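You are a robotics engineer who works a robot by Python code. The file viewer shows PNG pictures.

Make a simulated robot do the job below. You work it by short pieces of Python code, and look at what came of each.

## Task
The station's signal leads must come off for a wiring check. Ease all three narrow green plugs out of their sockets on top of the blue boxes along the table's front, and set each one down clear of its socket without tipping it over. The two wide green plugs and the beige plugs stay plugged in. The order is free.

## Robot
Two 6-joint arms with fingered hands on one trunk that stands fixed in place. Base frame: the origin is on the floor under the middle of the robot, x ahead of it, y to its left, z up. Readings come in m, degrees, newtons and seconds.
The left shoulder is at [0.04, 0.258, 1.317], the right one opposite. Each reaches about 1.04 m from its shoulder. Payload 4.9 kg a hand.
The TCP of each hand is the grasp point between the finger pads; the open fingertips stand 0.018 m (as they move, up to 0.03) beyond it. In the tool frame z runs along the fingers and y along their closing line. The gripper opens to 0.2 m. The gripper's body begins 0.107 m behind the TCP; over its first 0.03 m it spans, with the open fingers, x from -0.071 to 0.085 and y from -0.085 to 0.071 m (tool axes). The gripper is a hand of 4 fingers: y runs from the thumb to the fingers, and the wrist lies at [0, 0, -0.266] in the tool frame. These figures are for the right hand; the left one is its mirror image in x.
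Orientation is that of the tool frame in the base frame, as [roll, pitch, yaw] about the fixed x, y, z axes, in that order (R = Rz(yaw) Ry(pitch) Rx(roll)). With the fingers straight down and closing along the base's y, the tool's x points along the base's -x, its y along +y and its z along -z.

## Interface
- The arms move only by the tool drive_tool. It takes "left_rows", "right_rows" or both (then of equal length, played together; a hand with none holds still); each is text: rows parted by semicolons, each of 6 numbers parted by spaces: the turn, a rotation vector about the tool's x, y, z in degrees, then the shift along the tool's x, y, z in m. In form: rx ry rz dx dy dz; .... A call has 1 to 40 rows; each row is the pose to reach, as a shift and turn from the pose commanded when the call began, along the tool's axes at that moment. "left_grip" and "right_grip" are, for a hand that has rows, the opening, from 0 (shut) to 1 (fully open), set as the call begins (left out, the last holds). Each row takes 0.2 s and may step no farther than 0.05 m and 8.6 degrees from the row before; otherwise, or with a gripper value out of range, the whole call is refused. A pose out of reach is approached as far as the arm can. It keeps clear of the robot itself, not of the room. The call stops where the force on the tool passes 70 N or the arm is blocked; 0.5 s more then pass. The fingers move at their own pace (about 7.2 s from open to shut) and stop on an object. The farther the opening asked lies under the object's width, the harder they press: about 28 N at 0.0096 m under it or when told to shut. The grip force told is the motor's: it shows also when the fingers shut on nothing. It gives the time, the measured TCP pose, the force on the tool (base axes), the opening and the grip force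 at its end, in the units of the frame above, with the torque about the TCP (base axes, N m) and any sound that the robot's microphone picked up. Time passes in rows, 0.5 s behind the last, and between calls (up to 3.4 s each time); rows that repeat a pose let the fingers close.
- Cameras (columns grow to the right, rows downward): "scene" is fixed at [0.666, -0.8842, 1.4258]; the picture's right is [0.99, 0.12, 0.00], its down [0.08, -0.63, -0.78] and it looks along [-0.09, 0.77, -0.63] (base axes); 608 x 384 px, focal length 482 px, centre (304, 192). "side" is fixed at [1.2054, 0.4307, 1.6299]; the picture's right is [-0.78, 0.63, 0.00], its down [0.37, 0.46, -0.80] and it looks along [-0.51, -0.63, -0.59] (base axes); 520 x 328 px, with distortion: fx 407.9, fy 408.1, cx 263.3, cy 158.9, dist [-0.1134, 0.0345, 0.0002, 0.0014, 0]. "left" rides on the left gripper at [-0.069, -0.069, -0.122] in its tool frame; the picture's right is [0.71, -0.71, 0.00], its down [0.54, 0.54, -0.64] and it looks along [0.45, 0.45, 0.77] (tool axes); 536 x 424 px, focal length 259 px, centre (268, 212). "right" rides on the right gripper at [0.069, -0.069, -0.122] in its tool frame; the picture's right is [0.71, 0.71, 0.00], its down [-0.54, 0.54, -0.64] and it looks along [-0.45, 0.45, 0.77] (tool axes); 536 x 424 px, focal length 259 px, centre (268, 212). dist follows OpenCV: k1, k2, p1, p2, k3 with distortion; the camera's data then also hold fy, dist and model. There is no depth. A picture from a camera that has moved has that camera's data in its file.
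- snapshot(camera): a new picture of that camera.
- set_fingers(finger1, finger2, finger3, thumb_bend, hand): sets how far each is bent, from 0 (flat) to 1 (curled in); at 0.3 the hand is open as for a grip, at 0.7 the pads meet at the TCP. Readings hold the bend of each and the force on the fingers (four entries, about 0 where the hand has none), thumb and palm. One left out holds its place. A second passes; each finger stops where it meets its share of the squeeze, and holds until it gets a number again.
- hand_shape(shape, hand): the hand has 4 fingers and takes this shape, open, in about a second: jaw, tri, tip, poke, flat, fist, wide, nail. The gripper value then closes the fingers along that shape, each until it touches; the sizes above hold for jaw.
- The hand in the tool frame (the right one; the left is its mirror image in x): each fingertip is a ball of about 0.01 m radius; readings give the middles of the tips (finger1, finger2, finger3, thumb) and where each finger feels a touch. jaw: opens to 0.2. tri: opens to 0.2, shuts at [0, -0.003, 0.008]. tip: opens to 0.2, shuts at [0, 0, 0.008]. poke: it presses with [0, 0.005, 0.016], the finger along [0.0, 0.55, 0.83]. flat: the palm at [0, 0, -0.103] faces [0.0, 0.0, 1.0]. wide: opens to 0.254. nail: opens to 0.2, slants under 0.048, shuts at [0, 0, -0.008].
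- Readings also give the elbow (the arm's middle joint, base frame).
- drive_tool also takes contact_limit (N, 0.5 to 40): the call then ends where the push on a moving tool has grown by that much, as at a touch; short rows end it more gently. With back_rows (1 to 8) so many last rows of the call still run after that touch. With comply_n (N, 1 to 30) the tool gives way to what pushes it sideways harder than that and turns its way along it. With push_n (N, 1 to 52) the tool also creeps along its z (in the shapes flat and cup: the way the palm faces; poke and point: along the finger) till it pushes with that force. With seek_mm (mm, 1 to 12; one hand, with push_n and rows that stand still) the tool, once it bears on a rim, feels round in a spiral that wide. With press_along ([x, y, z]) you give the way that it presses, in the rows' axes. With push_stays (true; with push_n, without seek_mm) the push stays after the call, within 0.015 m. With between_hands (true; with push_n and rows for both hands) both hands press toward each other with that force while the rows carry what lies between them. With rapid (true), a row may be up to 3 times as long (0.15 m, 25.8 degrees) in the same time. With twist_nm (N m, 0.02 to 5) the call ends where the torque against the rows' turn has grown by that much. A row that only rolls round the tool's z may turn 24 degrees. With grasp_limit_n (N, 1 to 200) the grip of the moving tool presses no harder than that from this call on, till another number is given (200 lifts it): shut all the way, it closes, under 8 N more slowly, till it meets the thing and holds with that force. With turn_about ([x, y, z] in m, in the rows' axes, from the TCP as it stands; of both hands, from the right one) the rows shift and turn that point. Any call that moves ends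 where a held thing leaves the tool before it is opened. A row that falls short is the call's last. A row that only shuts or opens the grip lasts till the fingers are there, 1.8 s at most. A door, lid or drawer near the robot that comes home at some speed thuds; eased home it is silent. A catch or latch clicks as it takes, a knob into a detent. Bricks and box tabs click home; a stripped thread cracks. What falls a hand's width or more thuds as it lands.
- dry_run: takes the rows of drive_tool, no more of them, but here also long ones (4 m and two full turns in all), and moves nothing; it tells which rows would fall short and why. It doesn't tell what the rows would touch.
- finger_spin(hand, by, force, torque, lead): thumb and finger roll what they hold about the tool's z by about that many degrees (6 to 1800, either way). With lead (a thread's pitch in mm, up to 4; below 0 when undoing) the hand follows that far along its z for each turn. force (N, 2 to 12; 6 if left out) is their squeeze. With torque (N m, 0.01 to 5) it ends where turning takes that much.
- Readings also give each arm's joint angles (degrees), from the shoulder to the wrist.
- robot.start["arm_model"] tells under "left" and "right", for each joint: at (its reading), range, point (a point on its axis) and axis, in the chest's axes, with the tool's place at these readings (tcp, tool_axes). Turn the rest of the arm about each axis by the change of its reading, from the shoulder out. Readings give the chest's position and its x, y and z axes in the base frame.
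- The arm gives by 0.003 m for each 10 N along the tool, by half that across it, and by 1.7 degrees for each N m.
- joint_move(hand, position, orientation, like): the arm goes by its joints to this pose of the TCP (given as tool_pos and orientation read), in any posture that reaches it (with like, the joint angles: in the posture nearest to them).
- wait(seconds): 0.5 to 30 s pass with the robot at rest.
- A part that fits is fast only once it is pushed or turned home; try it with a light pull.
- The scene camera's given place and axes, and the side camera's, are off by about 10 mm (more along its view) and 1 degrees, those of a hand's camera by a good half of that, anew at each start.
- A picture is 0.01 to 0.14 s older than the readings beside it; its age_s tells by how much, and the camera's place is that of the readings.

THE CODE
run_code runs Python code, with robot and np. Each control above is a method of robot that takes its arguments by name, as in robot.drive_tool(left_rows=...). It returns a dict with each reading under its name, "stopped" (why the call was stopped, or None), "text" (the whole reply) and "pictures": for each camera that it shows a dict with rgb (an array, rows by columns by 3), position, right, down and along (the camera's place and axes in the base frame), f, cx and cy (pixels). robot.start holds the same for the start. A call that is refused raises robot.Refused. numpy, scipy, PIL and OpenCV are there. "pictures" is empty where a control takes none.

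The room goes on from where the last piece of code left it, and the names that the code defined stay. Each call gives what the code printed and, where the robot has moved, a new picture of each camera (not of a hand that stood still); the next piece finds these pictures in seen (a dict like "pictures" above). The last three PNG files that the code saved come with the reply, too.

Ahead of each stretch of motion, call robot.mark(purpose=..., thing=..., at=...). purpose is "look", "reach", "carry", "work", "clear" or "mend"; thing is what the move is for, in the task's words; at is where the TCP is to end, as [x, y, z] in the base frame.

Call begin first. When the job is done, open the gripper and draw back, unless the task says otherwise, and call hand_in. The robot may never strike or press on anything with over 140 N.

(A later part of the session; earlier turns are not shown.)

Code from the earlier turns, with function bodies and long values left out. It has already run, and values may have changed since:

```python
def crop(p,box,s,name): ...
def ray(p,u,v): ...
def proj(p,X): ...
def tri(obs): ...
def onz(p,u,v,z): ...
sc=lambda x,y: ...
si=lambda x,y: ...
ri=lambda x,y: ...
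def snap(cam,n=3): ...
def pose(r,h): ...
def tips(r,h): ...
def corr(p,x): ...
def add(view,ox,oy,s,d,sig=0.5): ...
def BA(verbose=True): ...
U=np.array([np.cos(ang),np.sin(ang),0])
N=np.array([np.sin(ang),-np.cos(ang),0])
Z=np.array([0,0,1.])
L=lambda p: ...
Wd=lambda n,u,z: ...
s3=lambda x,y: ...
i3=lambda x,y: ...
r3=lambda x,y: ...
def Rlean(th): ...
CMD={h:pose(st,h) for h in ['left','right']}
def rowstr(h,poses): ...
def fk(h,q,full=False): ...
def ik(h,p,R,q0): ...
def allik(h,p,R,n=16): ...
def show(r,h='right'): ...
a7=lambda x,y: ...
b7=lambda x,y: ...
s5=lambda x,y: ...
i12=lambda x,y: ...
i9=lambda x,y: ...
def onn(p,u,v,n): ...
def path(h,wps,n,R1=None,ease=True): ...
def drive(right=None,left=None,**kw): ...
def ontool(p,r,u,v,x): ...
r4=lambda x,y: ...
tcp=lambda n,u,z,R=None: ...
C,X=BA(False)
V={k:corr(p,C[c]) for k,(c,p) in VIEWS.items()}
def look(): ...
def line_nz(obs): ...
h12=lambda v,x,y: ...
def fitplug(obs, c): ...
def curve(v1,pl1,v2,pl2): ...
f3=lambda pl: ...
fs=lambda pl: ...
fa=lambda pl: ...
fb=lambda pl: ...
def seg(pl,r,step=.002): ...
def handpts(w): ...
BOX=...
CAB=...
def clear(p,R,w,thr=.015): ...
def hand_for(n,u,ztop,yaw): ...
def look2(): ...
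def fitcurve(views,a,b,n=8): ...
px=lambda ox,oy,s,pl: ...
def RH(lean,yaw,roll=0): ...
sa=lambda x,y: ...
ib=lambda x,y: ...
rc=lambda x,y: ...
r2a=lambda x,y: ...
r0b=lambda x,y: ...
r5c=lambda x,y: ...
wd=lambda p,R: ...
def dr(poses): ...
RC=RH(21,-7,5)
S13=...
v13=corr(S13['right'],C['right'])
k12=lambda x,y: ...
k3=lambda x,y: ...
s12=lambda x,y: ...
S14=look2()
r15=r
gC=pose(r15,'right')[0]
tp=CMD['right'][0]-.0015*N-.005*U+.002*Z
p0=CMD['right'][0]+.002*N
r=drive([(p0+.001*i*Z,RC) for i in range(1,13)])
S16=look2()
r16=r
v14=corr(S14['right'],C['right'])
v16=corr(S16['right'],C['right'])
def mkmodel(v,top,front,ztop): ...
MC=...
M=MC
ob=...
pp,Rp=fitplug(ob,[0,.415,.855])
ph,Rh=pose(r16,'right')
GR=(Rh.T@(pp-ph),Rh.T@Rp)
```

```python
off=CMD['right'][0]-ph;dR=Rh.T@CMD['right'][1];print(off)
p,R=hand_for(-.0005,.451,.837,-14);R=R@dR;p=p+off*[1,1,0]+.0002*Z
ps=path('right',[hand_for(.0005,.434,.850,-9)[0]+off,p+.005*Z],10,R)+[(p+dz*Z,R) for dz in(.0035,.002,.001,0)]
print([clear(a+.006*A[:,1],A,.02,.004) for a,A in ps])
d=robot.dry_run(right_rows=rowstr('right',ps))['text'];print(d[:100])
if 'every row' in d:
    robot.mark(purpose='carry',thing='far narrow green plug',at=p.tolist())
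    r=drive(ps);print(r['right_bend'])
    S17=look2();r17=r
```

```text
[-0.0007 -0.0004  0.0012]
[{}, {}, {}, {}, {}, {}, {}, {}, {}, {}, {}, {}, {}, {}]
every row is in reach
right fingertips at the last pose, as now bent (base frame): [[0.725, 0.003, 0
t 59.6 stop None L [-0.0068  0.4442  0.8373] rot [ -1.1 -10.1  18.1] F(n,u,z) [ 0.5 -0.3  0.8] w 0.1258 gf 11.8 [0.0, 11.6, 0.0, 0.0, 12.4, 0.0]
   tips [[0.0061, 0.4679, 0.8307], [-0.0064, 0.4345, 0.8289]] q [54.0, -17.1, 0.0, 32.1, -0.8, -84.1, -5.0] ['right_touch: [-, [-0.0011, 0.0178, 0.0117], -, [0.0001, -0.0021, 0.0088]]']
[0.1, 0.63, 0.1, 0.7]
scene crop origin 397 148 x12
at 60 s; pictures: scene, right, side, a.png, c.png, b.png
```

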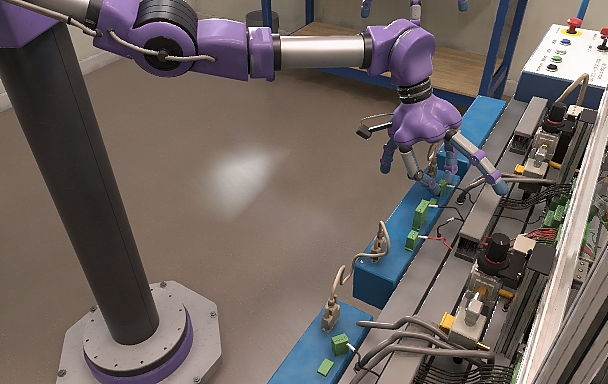

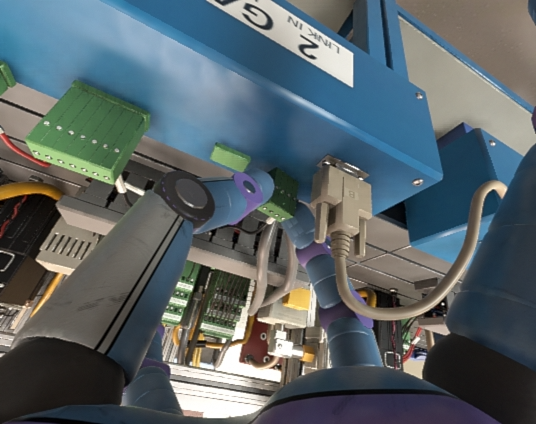

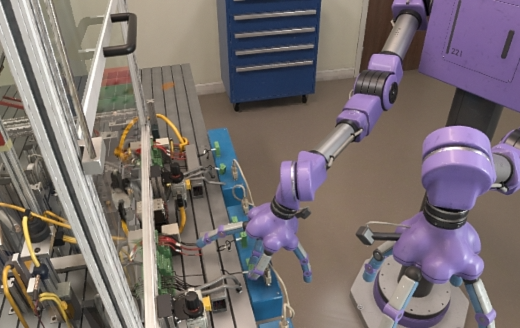

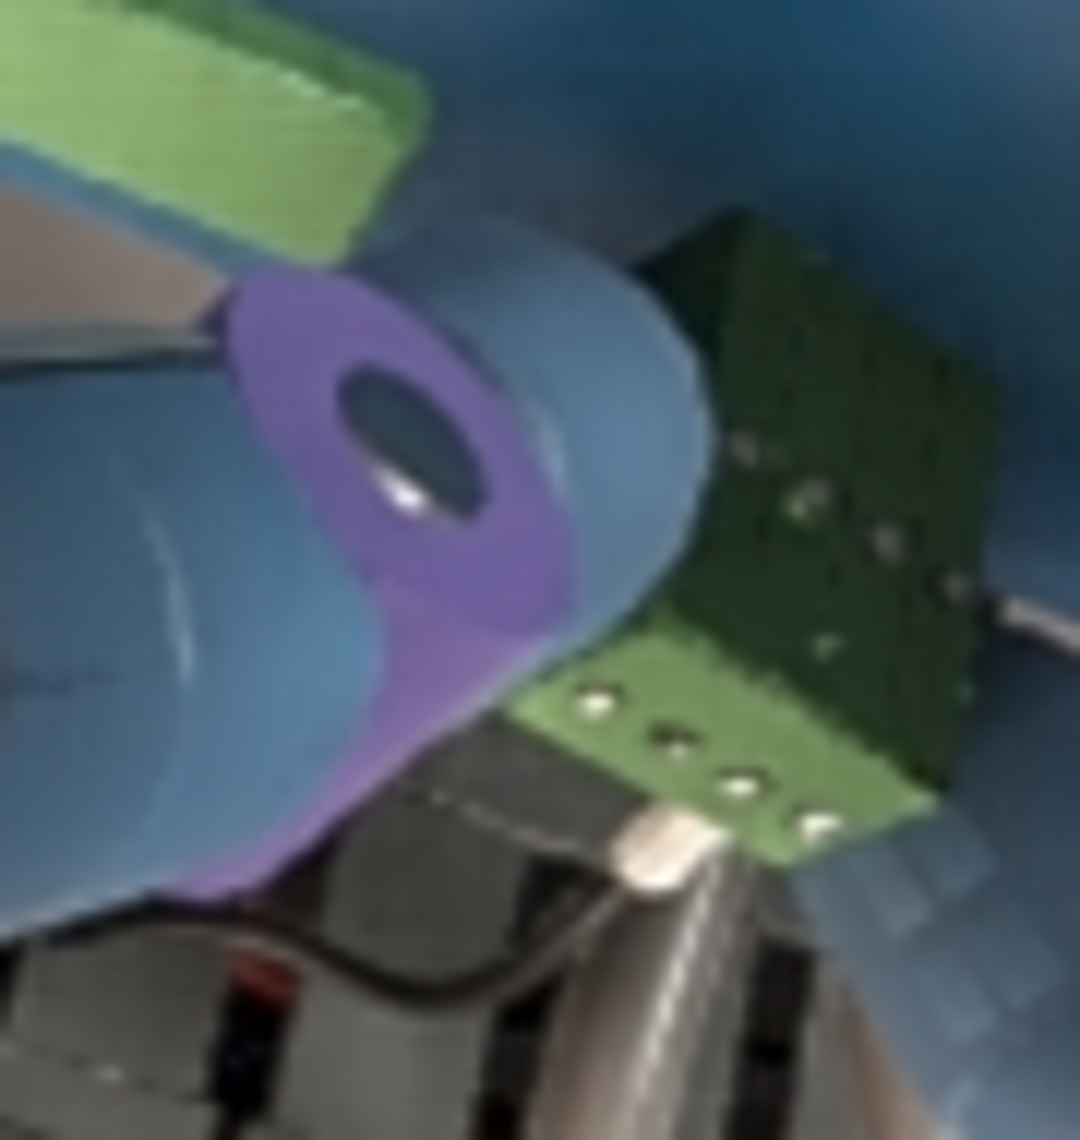

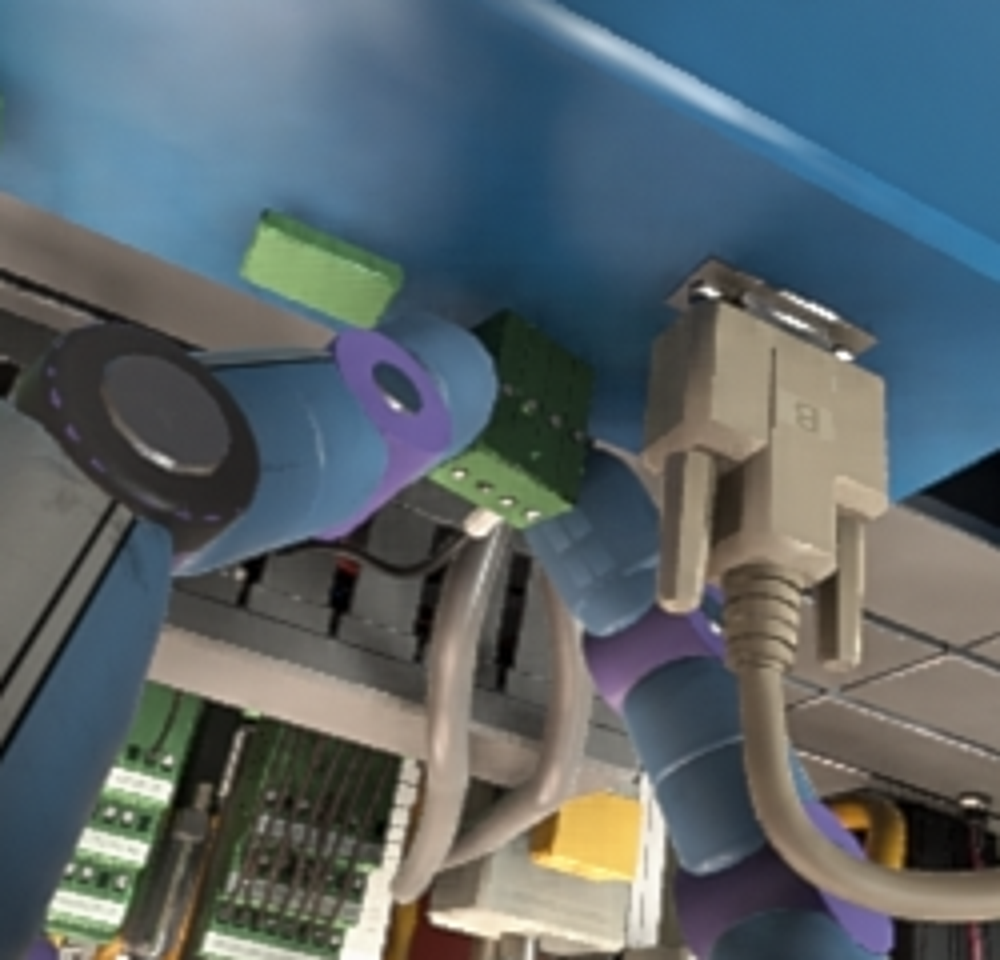

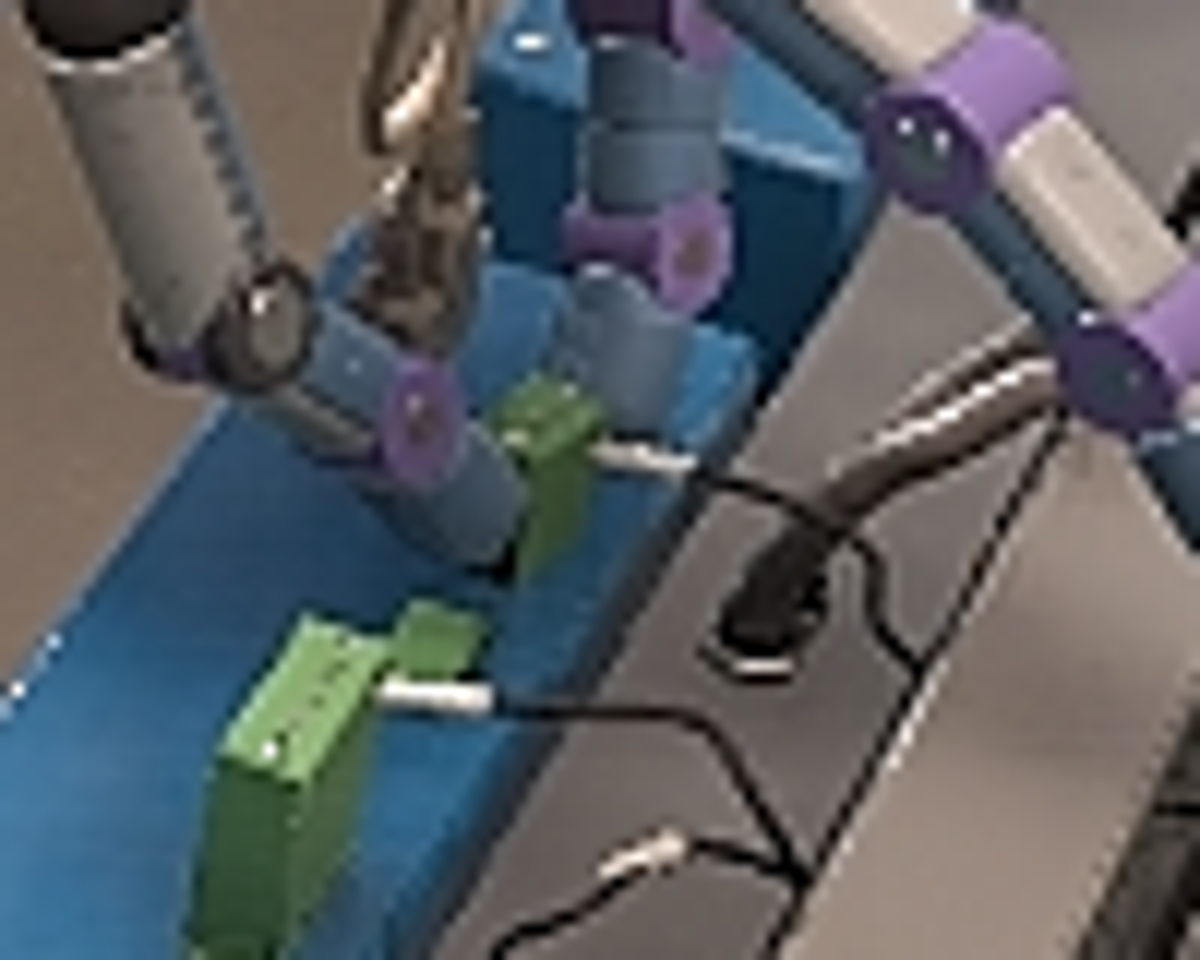

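```python
robot.mark(purpose='clear',thing='far narrow green plug',at=(CMD['right'][0]+.05*Z).tolist())
r=robot.set_fingers(finger1=0,finger2=.612,finger3=0,thumb_bend=.672,hand='right');show(r);print(r['right_bend'],r['right_fingertips'])
S18=look2();r18=r
```

```text
t 60.8 stop None L [-0.0079  0.4439  0.8368] rot [ -1.1 -10.1  18.1] F(n,u,z) [-0.   0.1 -0.2] w 0.1263 gf 0.0 [0.1, 0.1, 0.1, 0.1, 0.0, 0.0]
   tips [[0.0048, 0.4739, 0.8326], [-0.0104, 0.4262, 0.8269]] q [54.0, -17.0, 0.0, 32.0, -0.8, -84.0, -5.0] ['left_mean force: [-0.18, 0.18, 0.13]', 'right_mean force: [0.12, -0.05, 0.31]']
[0.1, 0.61, 0.1, 0.67] [[0.1386, 0.0, -0.0103], [-0.0003, 0.0318, 0.0084], [-0.139, 0.0003, -0.0088], [0.0003, -0.0186, 0.0084]]
scene crop origin 397 148 x12
at 61 s; pictures: scene, side, a.png, c.png, b.png
```

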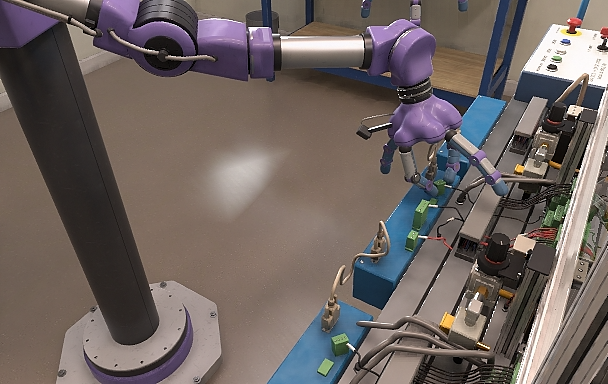

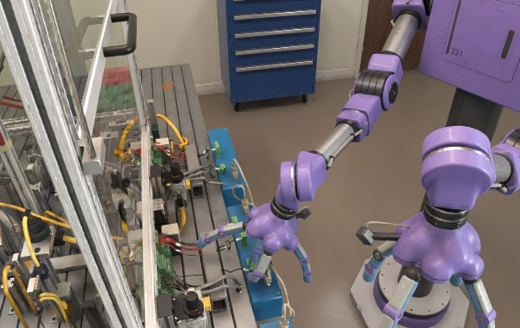

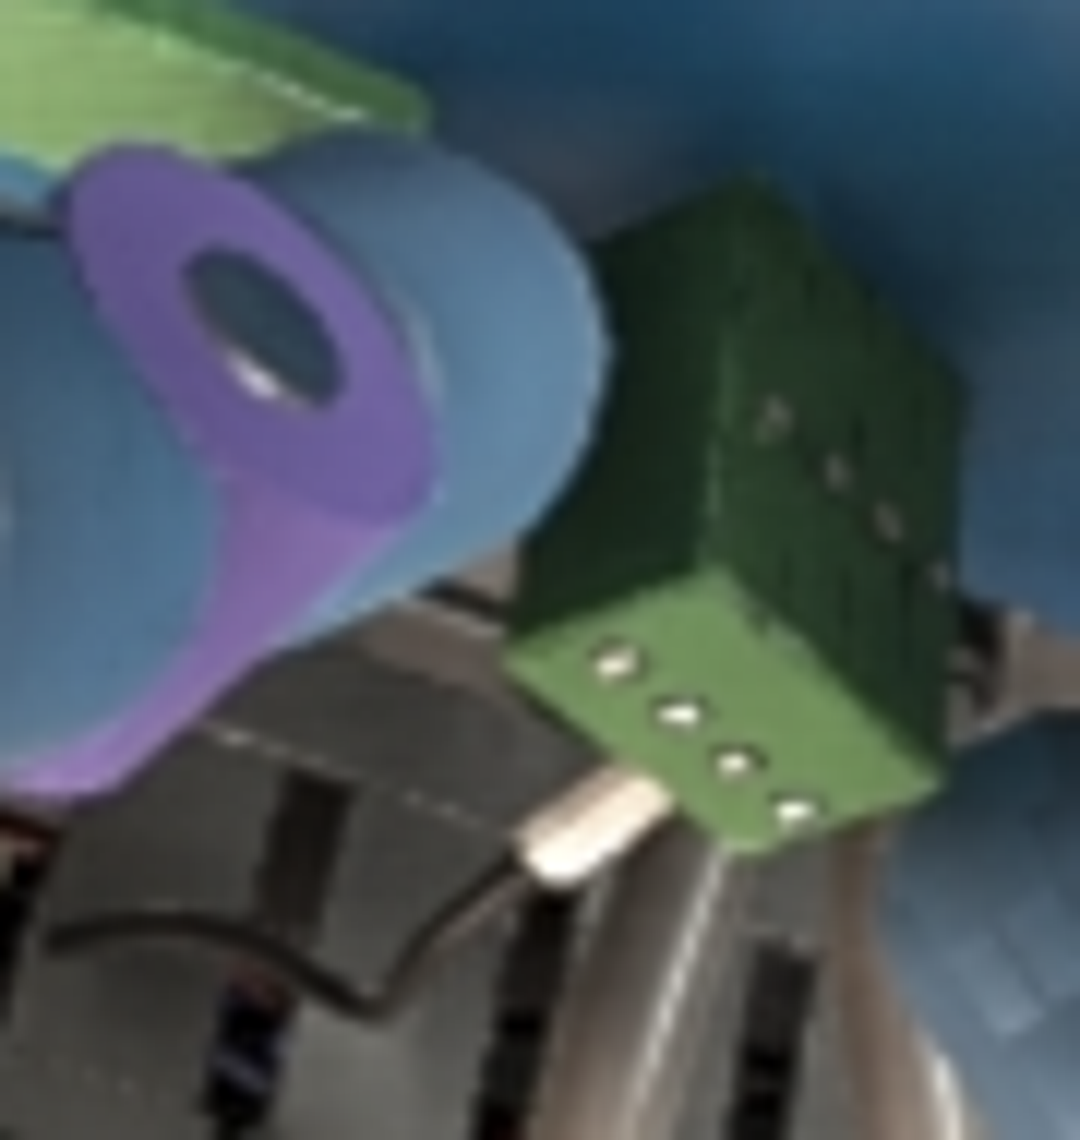

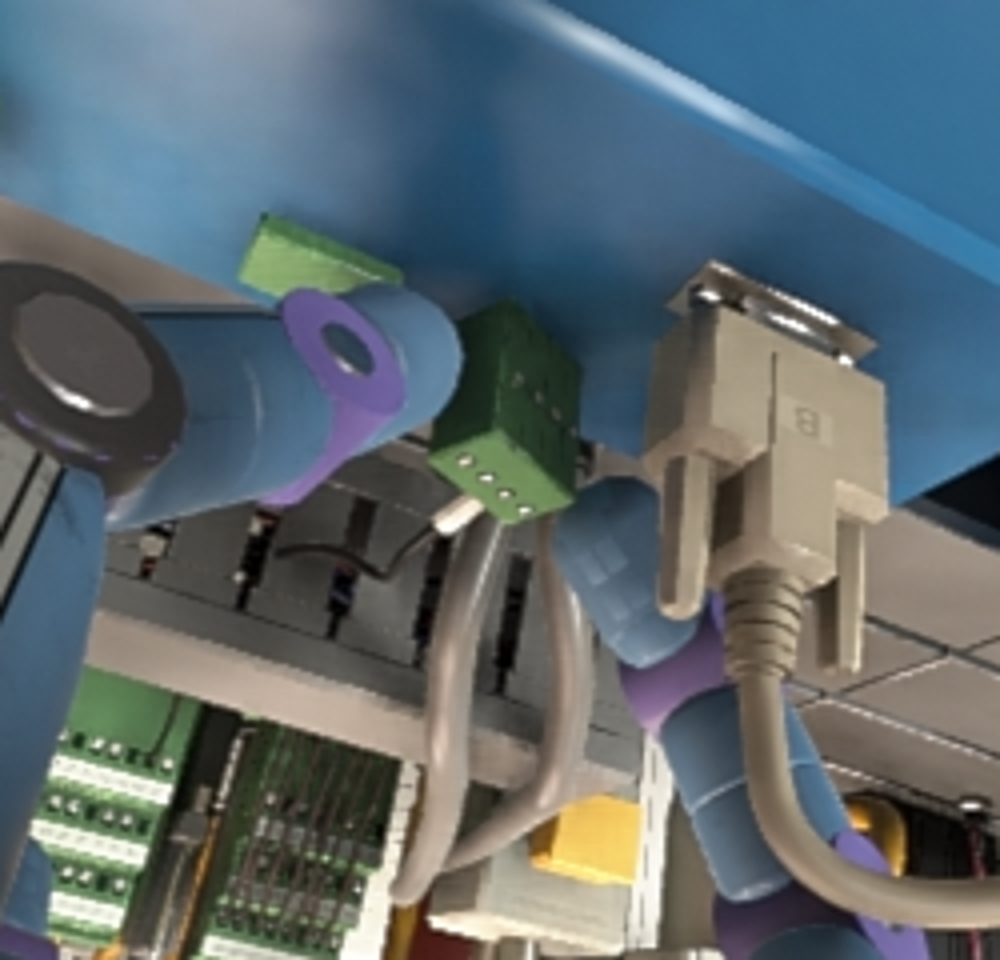

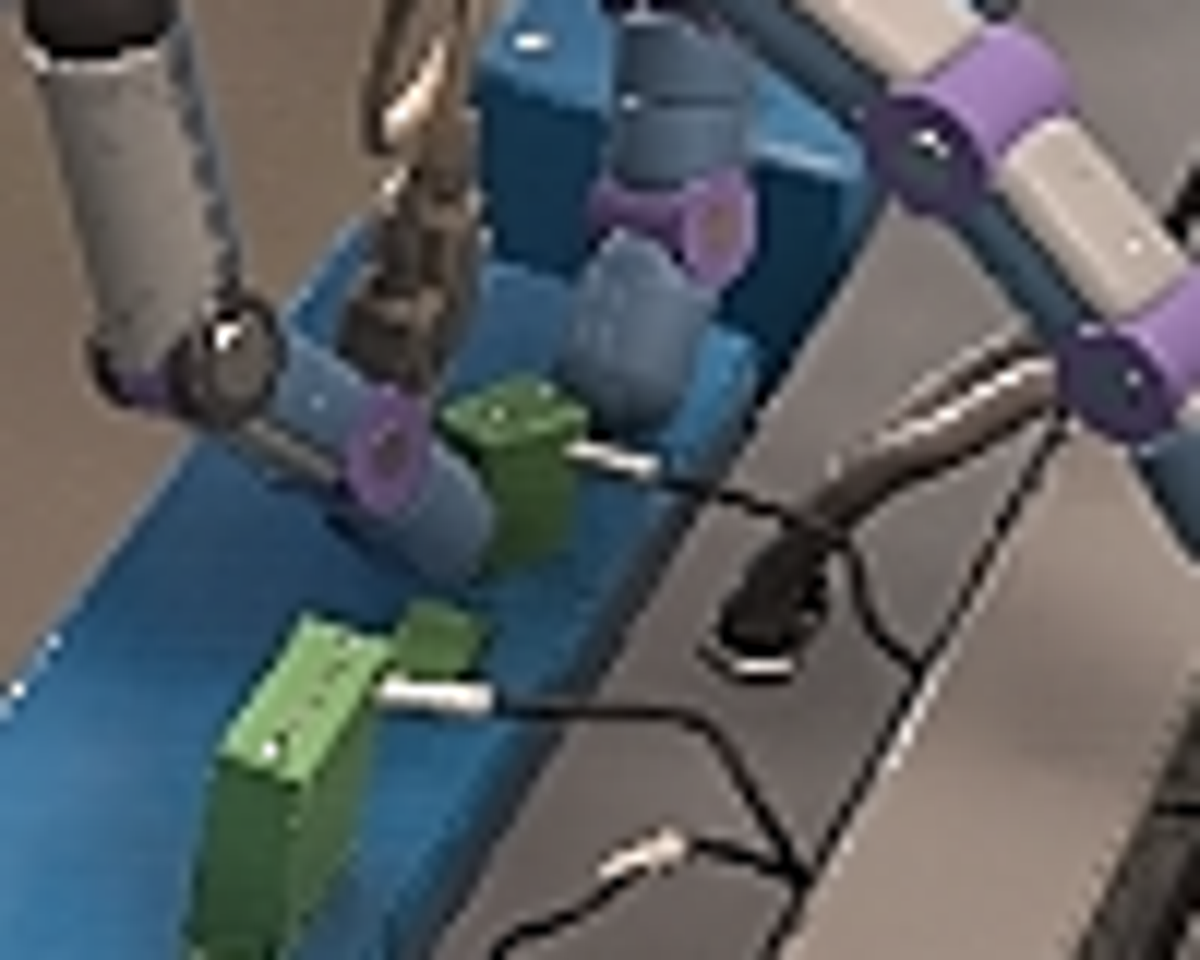

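```python
v18=corr(S18['right'],C['right'])
ob=[(k,)+h12(v18,*q) for k,q in {'s0':(617,660),'s1':(679,712),'s2':(737,762),'s3':(795,809),'f0':(774,415),'f1':(835,470),'f2':(887,521),'f3':(938,572),'b0':(745,172),'b1':(968,385),'tb1':(745,862),'tf1':(945,782),'tb0':(500,660),'tf0':(718,567)}.items()]
pC_,RC_=fitplug(ob,[0,.45,.837])
for t in tips(r18,'right')[[1,3]]:
    q=RC_.T@(t-pC_);print(q,np.linalg.norm(np.maximum(abs(q[:2])-[.0072,.0105],0))-.01)
```

```text
top centre [-0.0077  0.4482  0.8377] euler n,u,z [ -0.3  -7.1 -27.2] off [0. 0.] rms 0.31222776266262936
[-0.0013  0.0287 -0.0049] 0.008153944617797117
[ 0.0062 -0.0207 -0.0118] 0.0002052076960341251
at 61 s; pictures: none, as the robot has not moved
```

```python
p0,R0=CMD['right']
r=drive(path('right',[p0-.0045*R0[:,1]+.002*Z],3,ease=False))
S19=look2();r19=r
```

```text
t 61.8 stop None L [-0.0067  0.4392  0.8374] rot [ -1.1 -10.1  18. ] F(n,u,z) [0.1 0.  0.7] w 0.1263 gf 0.0 [0.0, 0.1, 0.0, 0.0, 0.0, 0.0]
   tips [[0.0055, 0.4699, 0.8329], [-0.0092, 0.4216, 0.8275]] q [52.3, -17.0, 0.0, 35.3, -0.2, -85.7, -5.4] []
scene crop origin 396 148 x12
at 62 s; pictures: scene, right, side, a.png, c.png, b.png
```

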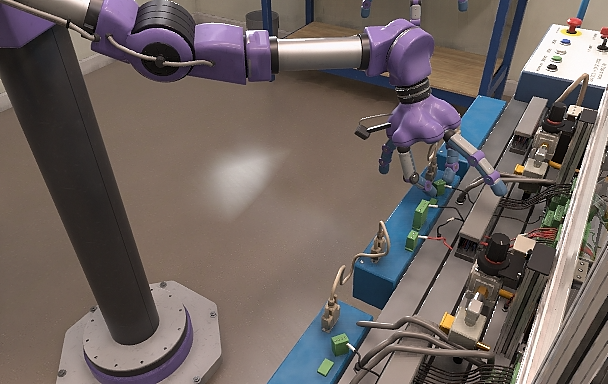

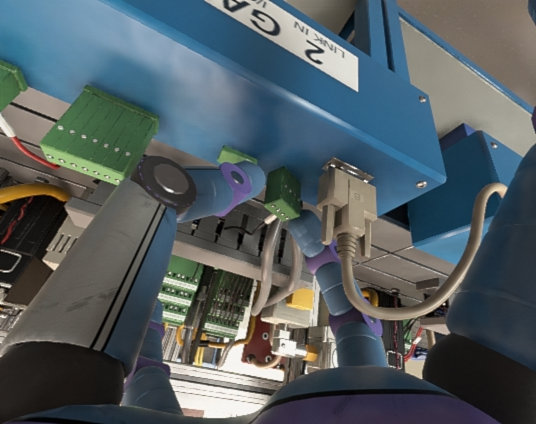

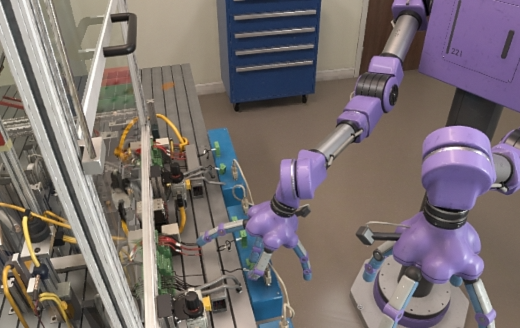

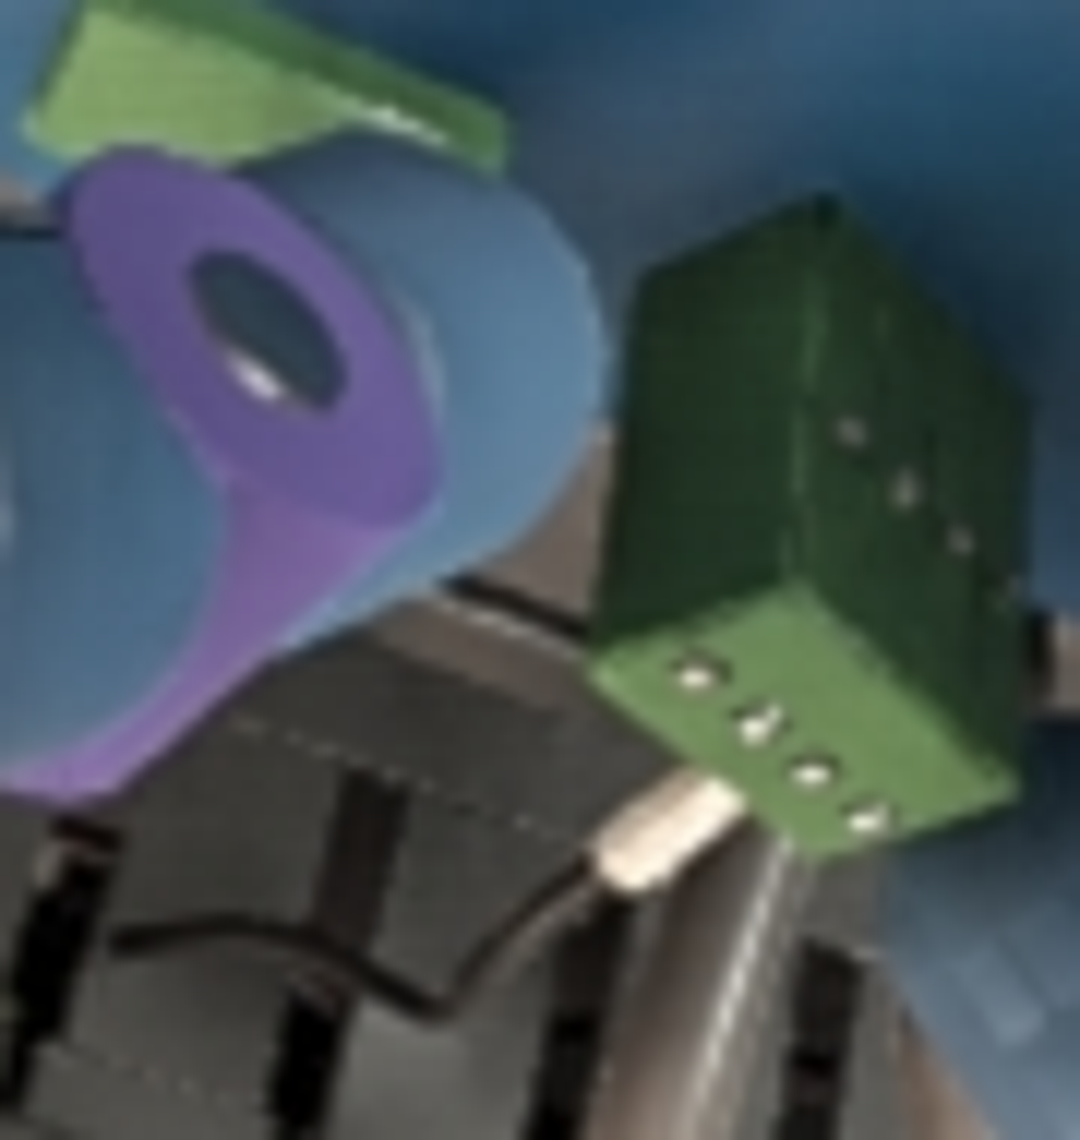

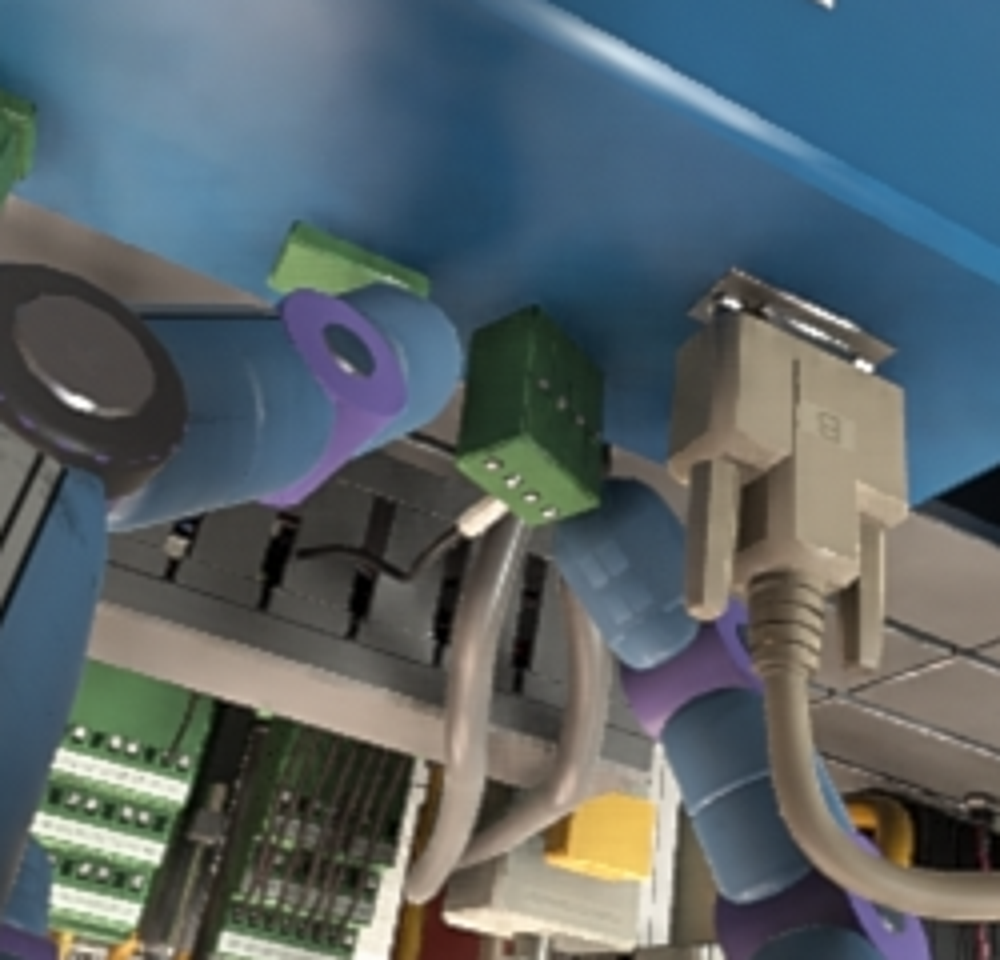

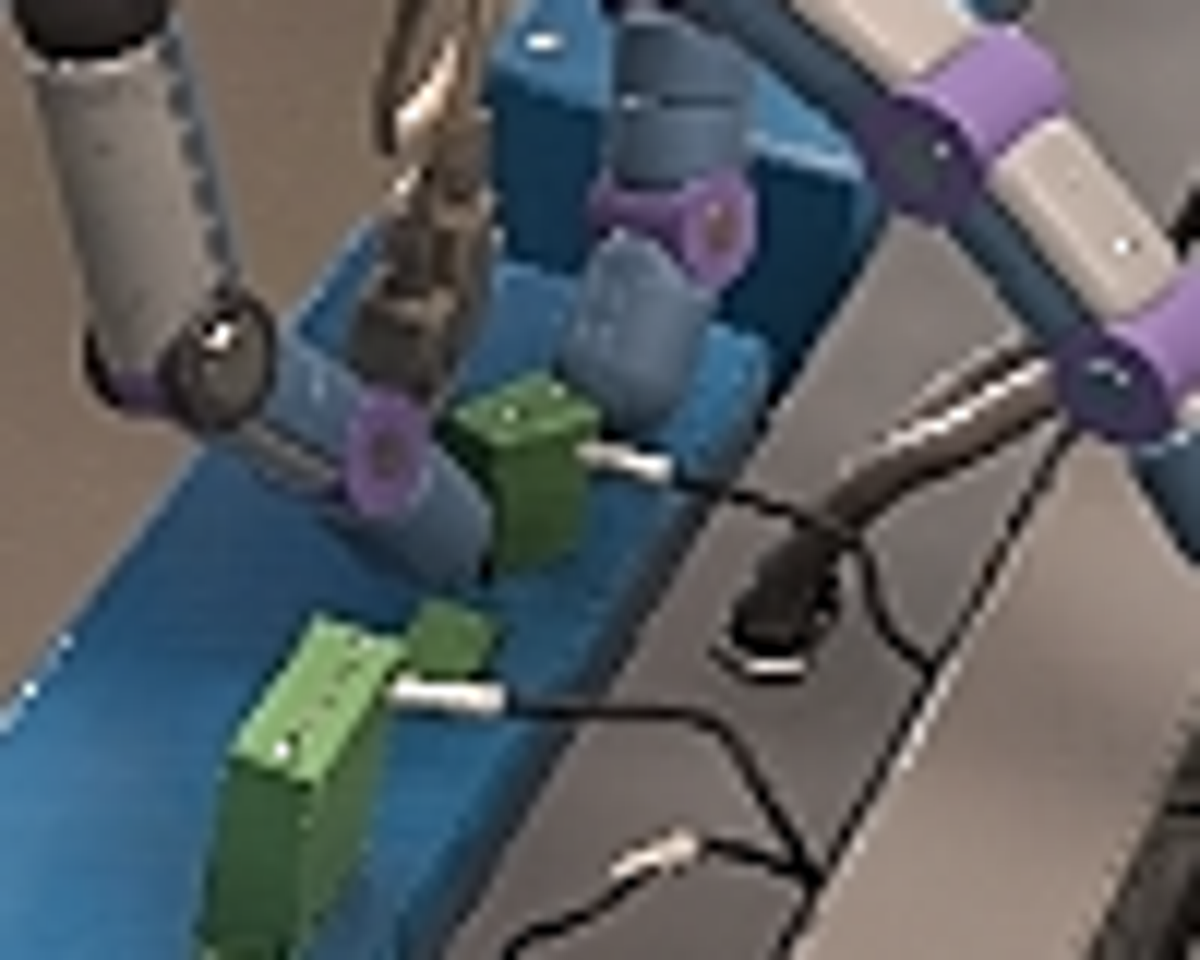

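```python
hose=curve(V['si0'],px(150,175,10,[(318,325),(332,380),(338,440),(330,510),(305,570)]),v13,px(0,0,3,[(-100,500),(0,452),(70,428),(150,420),(210,435),(243,470)]));print(hose)
hose2=curve(V['si0'],px(150,175,10,[(318,325),(332,380),(338,440),(330,510),(305,570)]),V['r1'],px(270,185,9,[(85,675),(120,620),(170,560),(200,520),(180,503),(120,520)]));print(hose2)
lp=curve(V['r2'],px(350,240,10,[(820,1025),(720,970),(620,880),(545,760),(525,640),(560,500),(660,410),(800,315)]),V['sc0'],px(365,190,8,[(122,300),(128,255),(150,290),(178,360),(190,440),(175,500),(130,522),(60,522),(0,520)]));print(lp)
lp2=curve(V['si0'],px(150,175,10,[(945,200),(940,150),(915,112),(880,105),(845,120),(830,165),(850,215),(900,250)]),V['r1'],px(270,185,9,[(832,440),(828,520),(805,590),(750,608),(680,580),(615,520),(590,440),(615,360),(680,290),(770,215),(880,160)]));print(lp2)
crop(S14['right'],(0,100,130,290),6,'a.png');crop(S13['right'],(0,100,130,290),6,'b.png')
```

```text
[[0.1438 0.229  0.8653 0.0001]
 [0.1424 0.2354 0.8503 0.0002]
 [0.1433 0.2434 0.8355 0.    ]
 [0.1483 0.2551 0.8211 0.    ]
 [0.1571 0.272  0.8168 0.0001]]
[[0.1438 0.229  0.8654 0.    ]
 [0.1424 0.235  0.8501 0.0001]
 [0.1435 0.2355 0.8279 0.    ]
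 [0.1487 0.253  0.8195 0.001 ]
 [0.1589 0.2637 0.8103 0.004 ]]
[[-0.0251  0.2121  0.901   0.0001]
 [-0.0185  0.2079  0.8977  0.0001]
 [-0.0117  0.2039  0.8908  0.0001]
 [-0.0068  0.2003  0.8804  0.0002]
 [-0.0056  0.2005  0.8683  0.0002]
 [-0.0216  0.1734  0.8658  0.    ]
 [-0.0254  0.1885  0.8506  0.    ]
 [-0.0366  0.196   0.8385  0.    ]]
[[-0.0313  0.2274  0.8729  0.    ]
 [-0.0309  0.2244  0.8887  0.0001]
 [-0.0255  0.2183  0.8985  0.0001]
 [-0.0171  0.211   0.8967  0.0001]
 [-0.0099  0.1919  0.8771  0.    ]
 [-0.0036  0.2003  0.8687  0.    ]
 [-0.0082  0.2026  0.8509  0.0001]
 [-0.0217  0.2051  0.8368  0.0001]]
at 62 s; pictures: a.png, b.png
```

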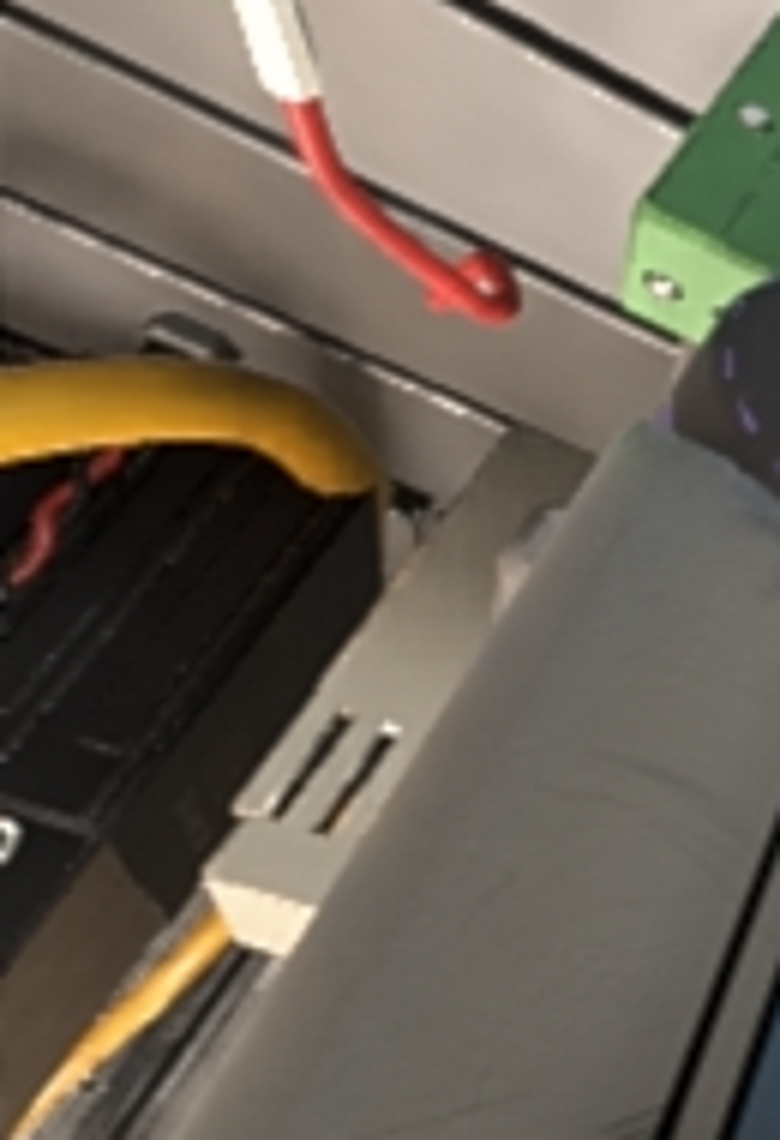

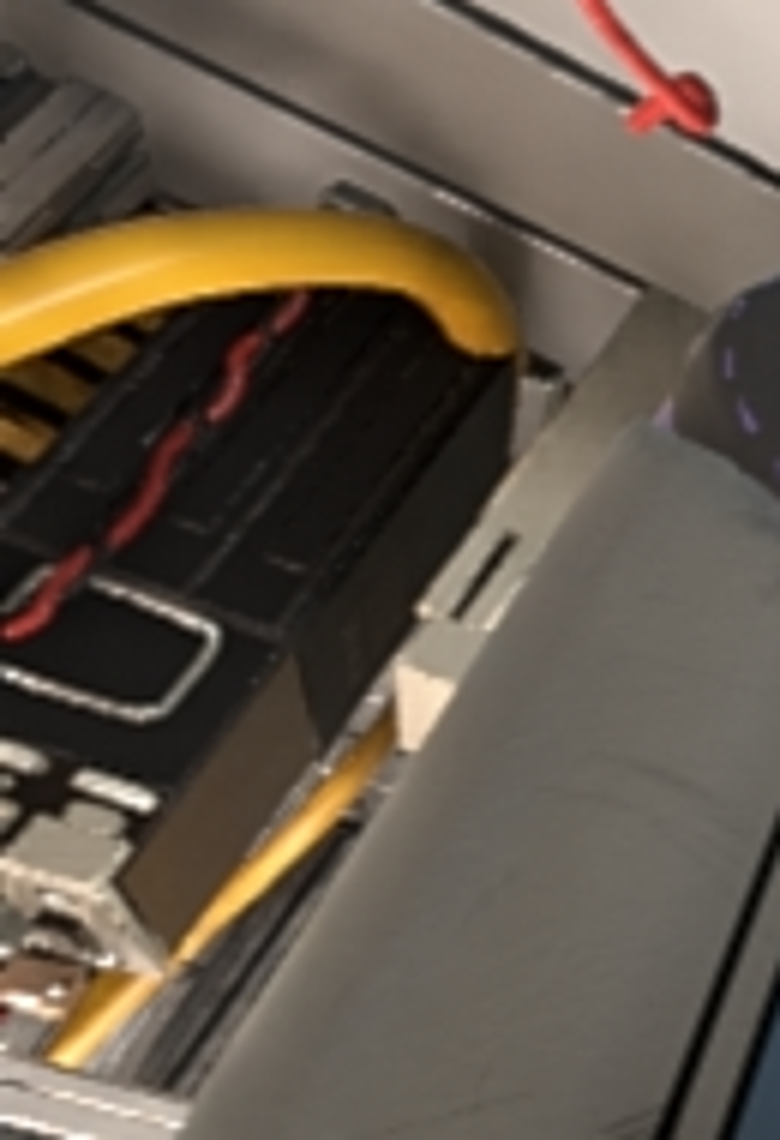

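```python
q13=lambda x,y:(v13,x/6,100+y/6);q14=lambda x,y:(v14,x/6,100+y/6)
for k,o in {'blk corner':[q13(288,640),q14(100,828)],'blk top':[q13(322,755),q14(168,922)],'white':[q13(395,657),q14(203,878)],'red':[q13(215,410),q14(15,575)]}.items():
    x,e=tri(o);print(k,L(x),np.abs(e).max())
CAB['hose']=np.r_[seg([(.1438,.229,.865),(.1424,.2354,.85),(.1433,.2434,.8355),(.148,.255,.821),(.158,.268,.813),(.18,.27,.805)],.005),seg([(.145,.205,.885),(.144,.222,.882),(.1438,.229,.868)],.008)]
CAB['cab2']=seg([(-.031,.227,.86),(-.0313,.2274,.873),(-.031,.2244,.8887),(-.0255,.216,.8995),(-.018,.208,.8975),(-.0117,.204,.891),(-.0068,.2003,.88),(-.005,.2004,.868),(-.008,.2015,.852),(-.022,.203,.838),(-.047,.208,.82),(-.064,.205,.805),(-.068,.18,.78),(-.061,.164,.79)],.003)
def handpts(w,yc=0,bend=None):
    H={}
    d=(w-.037)/2
    H['f2']=np.r_[seg([(0,.0285+d,.008),(0,.043+.87*d,-.0137)],.0103),seg([(0,.043+.87*d,-.0137),(0,.060+.5*d,-.05),(0,.055,-.115)],.0115)]
    H['th']=np.r_[seg([(0,-.0285-d,.008),(0,-.043-.87*d,-.018)],.0108),seg([(0,-.043-.87*d,-.018),(0,-.067-.5*d,-.049),(0,-.055,-.115)],.0125)]
    for k,s in(('near',1),('far',-1)):
        H[k]=seg([(s*.139,0,-.009),(s*.108,0,-.064),(s*.055,0,-.115)],.011) if FLAT else np.r_[seg([(s*.115,0,.006),(s*.112,0,-.02),(s*.097,0,-.057),(s*.055,0,-.115)],.011),seg([(s*.145,0,-.013),(s*.055,0,-.115)],.011)]
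    return H
FLAT=True
out=[]
for lean in[6,10,14,18,22]:
  for yaw in[-8,0,6,12]:
    for roll in[0,4,8]:
        R=RH(lean,yaw,roll);g=clear(tcp(.0075,.2785,.8325,R),R,.027,.02)
        out.append((min(g.values()),lean,yaw,roll,{k:v for k,v in g.items() if v<6}))
for o in sorted(out,key=lambda a:-a[0])[:30]:print(o)
```

```text
blk corner [0.2098 0.2678 0.8626] 0.8
blk top [0.2748 0.2696 0.8628] 0.8
white [0.1636 0.2919 0.8733] 0.1
red [0.1985 0.2413 0.8328] 0.8
(3.1, 10, 12, 8, {'f2-W2': 3.1, 'th-cab2': 4.5})
(2.9, 6, 12, 8, {'f2-W2': 2.9})
(1.3, 6, 6, 8, {'f2-W2': 2.2, 'th-cab2': 1.3, 'far-white': 5.7})
(0.7, 14, 12, 4, {'f2-W2': 0.7, 'th-cab2': 2.1})
(0.5, 10, 12, 4, {'f2-W2': 0.5, 'th-cab2': 5.9})
(0.3, 6, 12, 4, {'f2-W2': 0.3})
(0.2, 14, 12, 8, {'f2-W2': 3.2, 'th-cab2': 0.2})
(-0.4, 10, 6, 4, {'f2-W2': -0.4, 'th-cab2': -0.2})
(-0.5, 6, 6, 4, {'f2-W2': -0.5, 'th-cab2': 3.3, 'far-white': 5.6})
(-1.8, 18, 12, 0, {'f2-W2': -1.8, 'th-cab2': 0.1})
(-2.0, 14, 12, 0, {'f2-W2': -2.0, 'th-cab2': 4.2})
(-2.1, 10, 12, 0, {'f2-W2': -2.1})
(-2.3, 6, 0, 4, {'f2-W2': -0.9, 'th-cab2': -2.3})
(-2.3, 6, 12, 0, {'f2-W2': -2.3})
(-2.3, 18, 12, 4, {'f2-W2': 0.8, 'th-cab2': -2.3})
(-2.5, 10, 6, 8, {'f2-W2': 2.2, 'th-cab2': -2.5})
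(-3.1, 6, 6, 0, {'f2-W2': -3.1, 'th-cab2': 5.9, 'far-white': 5.8})
(-3.1, 10, 6, 0, {'f2-W2': -3.1, 'th-cab2': 2.4})
(-3.1, 14, 6, 0, {'f2-W2': -3.1, 'th-cab2': -0.9})
(-3.2, 6, -8, 0, {'f2-W2': -1.8, 'th-cab2': -3.2})
(-3.5, 6, 0, 0, {'f2-W2': -3.5, 'th-cab2': 0.8})
(-3.7, 10, 0, 0, {'f2-W2': -3.7, 'th-cab2': -1.9})
(-3.7, 14, 6, 4, {'f2-W2': -0.4, 'th-cab2': -3.7})
(-4.1, 22, 12, 0, {'f2-W2': -1.6, 'th-cab2': -4.1})
(-4.2, 14, 0, 0, {'f2-W2': -3.9, 'th-cab2': -4.2})
(-4.2, 18, 6, 0, {'f2-W2': -3.2, 'th-cab2': -4.2})
(-4.2, 18, 12, 8, {'f2-W2': 3.3, 'th-cab2': -4.2})
(-5.0, 10, 0, 4, {'f2-W2': -1.0, 'th-cab2': -5.0})
(-5.1, 6, 0, 8, {'f2-W2': 1.8, 'th-cab2': -5.1})
(-5.1, 10, -8, 0, {'f2-W2': -3.0, 'th-beige2': 5.0, 'th-cab2': -5.1})
at 62 s; pictures: none, as the robot has not moved
```

```python
BOX['black']=((.2,.2,.79),(.28,.27,.865))
BOX['plugC']=((-.018,.436,.81),(.006,.461,.839))
def handpts(w):
    yf,yt=w;H={}
    d=yf-.0285
    H['f2']=np.r_[seg([(0,.0285+d,.008),(0,.043+.87*d,-.0137)],.0103),seg([(0,.043+.87*d,-.0137),(0,.060+.5*d,-.05),(0,.055,-.115)],.0115)]
    d=yt-.0285
    H['th']=np.r_[seg([(0,-.0285-d,.008),(0,-.043-.87*d,-.018)],.0108),seg([(0,-.043-.87*d,-.018),(0,-.067-.5*d,-.049),(0,-.055,-.115)],.0125)]
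    for k,s in(('near',1),('far',-1)):H[k]=seg([(s*.139,0,-.009),(s*.108,0,-.064),(s*.055,0,-.115)],.011)
    return H
def tcp2(n,u,z,R,yc):return Wd(n,u,z)-R@[0,yc,.008]
for w in[(.030,.017),(.027,.020)]:
  yc=(w[0]-w[1])/2
  for lean,yaw,roll in[(12,9,3),(10,9,4),(10,9,6),(8,8,5),(8,10,5)]:
    R=RH(lean,yaw,roll);print(w,(lean,yaw,roll),clear(tcp2(.0075,.2785,.8325,R,yc),R,w,.008),clear(tcp2(.037,.245,.811,R,yc),R,w,.012))
RB=RH(9,9,5);hov=tcp2(.003,.276,.872,RB,.0065)
p0,R0=CMD['right']
up=[(p0+d*Z-.1*d*N,R0) for d in(.003,.008,.015,.024)]
sv=CMD['right'];CMD['right']=up[-1]
base=path('right',[Wd(-.009,.425,.888),Wd(-.005,.36,.905),Wd(0,.29,.897),hov],200,RB,ease=False);CMD['right']=sv
s=np.arange(1,16)/15;s=np.interp(s,[0,.1,.25,.7,.87,1],[0,.075,.24,.8,.95,1])
ps=up+[base[int(round(t*200))-1] for t in s]
cl=[clear(p,R,(.0318,.0186),.008) for p,R in ps];print(cl)
print(robot.dry_run(right_rows=rowstr('right',ps))['text'][:200])
```

```text
(0.03, 0.017) (12, 9, 3) {'f2-W2': 0.2, 'th-cab2': 0.4} {'f2-box2': 7.6, 'f2-table': 7.9, 'th-table': 5.0, 'near-cab2': 9.1, 'far-hose': 7.6}
(0.03, 0.017) (10, 9, 4) {'f2-W2': 0.8, 'th-cab2': 1.7, 'far-white': 7.8} {'f2-box2': 7.9, 'f2-table': 8.3, 'th-table': 4.6, 'near-cab2': 7.3, 'far-hose': 6.2}
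(0.03, 0.017) (10, 9, 6) {'f2-W2': 2.0, 'th-cab2': 1.0, 'far-white': 7.8} {'f2-box2': 8.1, 'f2-table': 9.2, 'th-table': 3.7, 'near-cab2': 6.4, 'far-hose': 4.1}
(0.03, 0.017) (8, 8, 5) {'f2-W2': 1.2, 'th-cab2': 2.1, 'far-white': 6.7} {'f2-box2': 8.5, 'f2-table': 8.7, 'th-table': 4.2, 'near-cab2': 6.2, 'far-hose': 3.1}
(0.03, 0.017) (8, 10, 5) {'f2-W2': 1.5, 'th-cab2': 4.5, 'far-white': 6.6} {'f2-box2': 7.6, 'f2-table': 8.7, 'th-table': 4.2, 'near-cab2': 5.3, 'far-hose': 6.6}
(0.027, 0.02) (12, 9, 3) {'f2-W2': -0.2, 'th-cab2': 0.8} {'f2-box2': 7.6, 'f2-table': 7.9, 'th-table': 5.0, 'near-cab2': 10.1, 'far-hose': 10.2}
(0.027, 0.02) (10, 9, 4) {'f2-W2': 0.4, 'th-cab2': 2.1} {'f2-box2': 7.9, 'f2-table': 8.3, 'th-table': 4.6, 'near-cab2': 8.4, 'far-hose': 8.8}
(0.027, 0.02) (10, 9, 6) {'f2-W2': 1.7, 'th-cab2': 1.3} {'f2-box2': 8.1, 'f2-table': 9.2, 'th-table': 3.7, 'near-cab2': 7.1, 'far-hose': 6.7}
(0.027, 0.02) (8, 8, 5) {'f2-W2': 0.8, 'th-cab2': 2.4, 'far-white': 6.7} {'f2-box2': 8.5, 'f2-table': 8.7, 'th-table': 4.2, 'near-cab2': 7.3, 'far-hose': 5.7}
(0.027, 0.02) (8, 10, 5) {'f2-W2': 1.1, 'th-cab2': 4.8, 'far-white': 7.1} {'f2-box2': 7.6, 'f2-table': 8.7, 'th-table': 4.2, 'near-cab2': 6.1, 'far-hose': 9.3}
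[{'f2-plugC': -2.2, 'th-plugC': 4.0}, {'f2-plugC': -1.2, 'th-plugC': 4.0}, {'f2-plugC': 3.5, 'th-plugC': 5.0}, {}, {}, {}, {}, {}, {}, {}, {}, {}, {}, {}, {}, {}, {}, {}, {}]
every row is in reach
right fingertips at the last pose, as now bent (base frame): [[0.621, -0.212, 0.866], [0.764, -0.221, 0.873], [0.883, -0.292, 0.909], [0.75, -0.269, 0.869]]
at 62 s; pictures: scene, side
```

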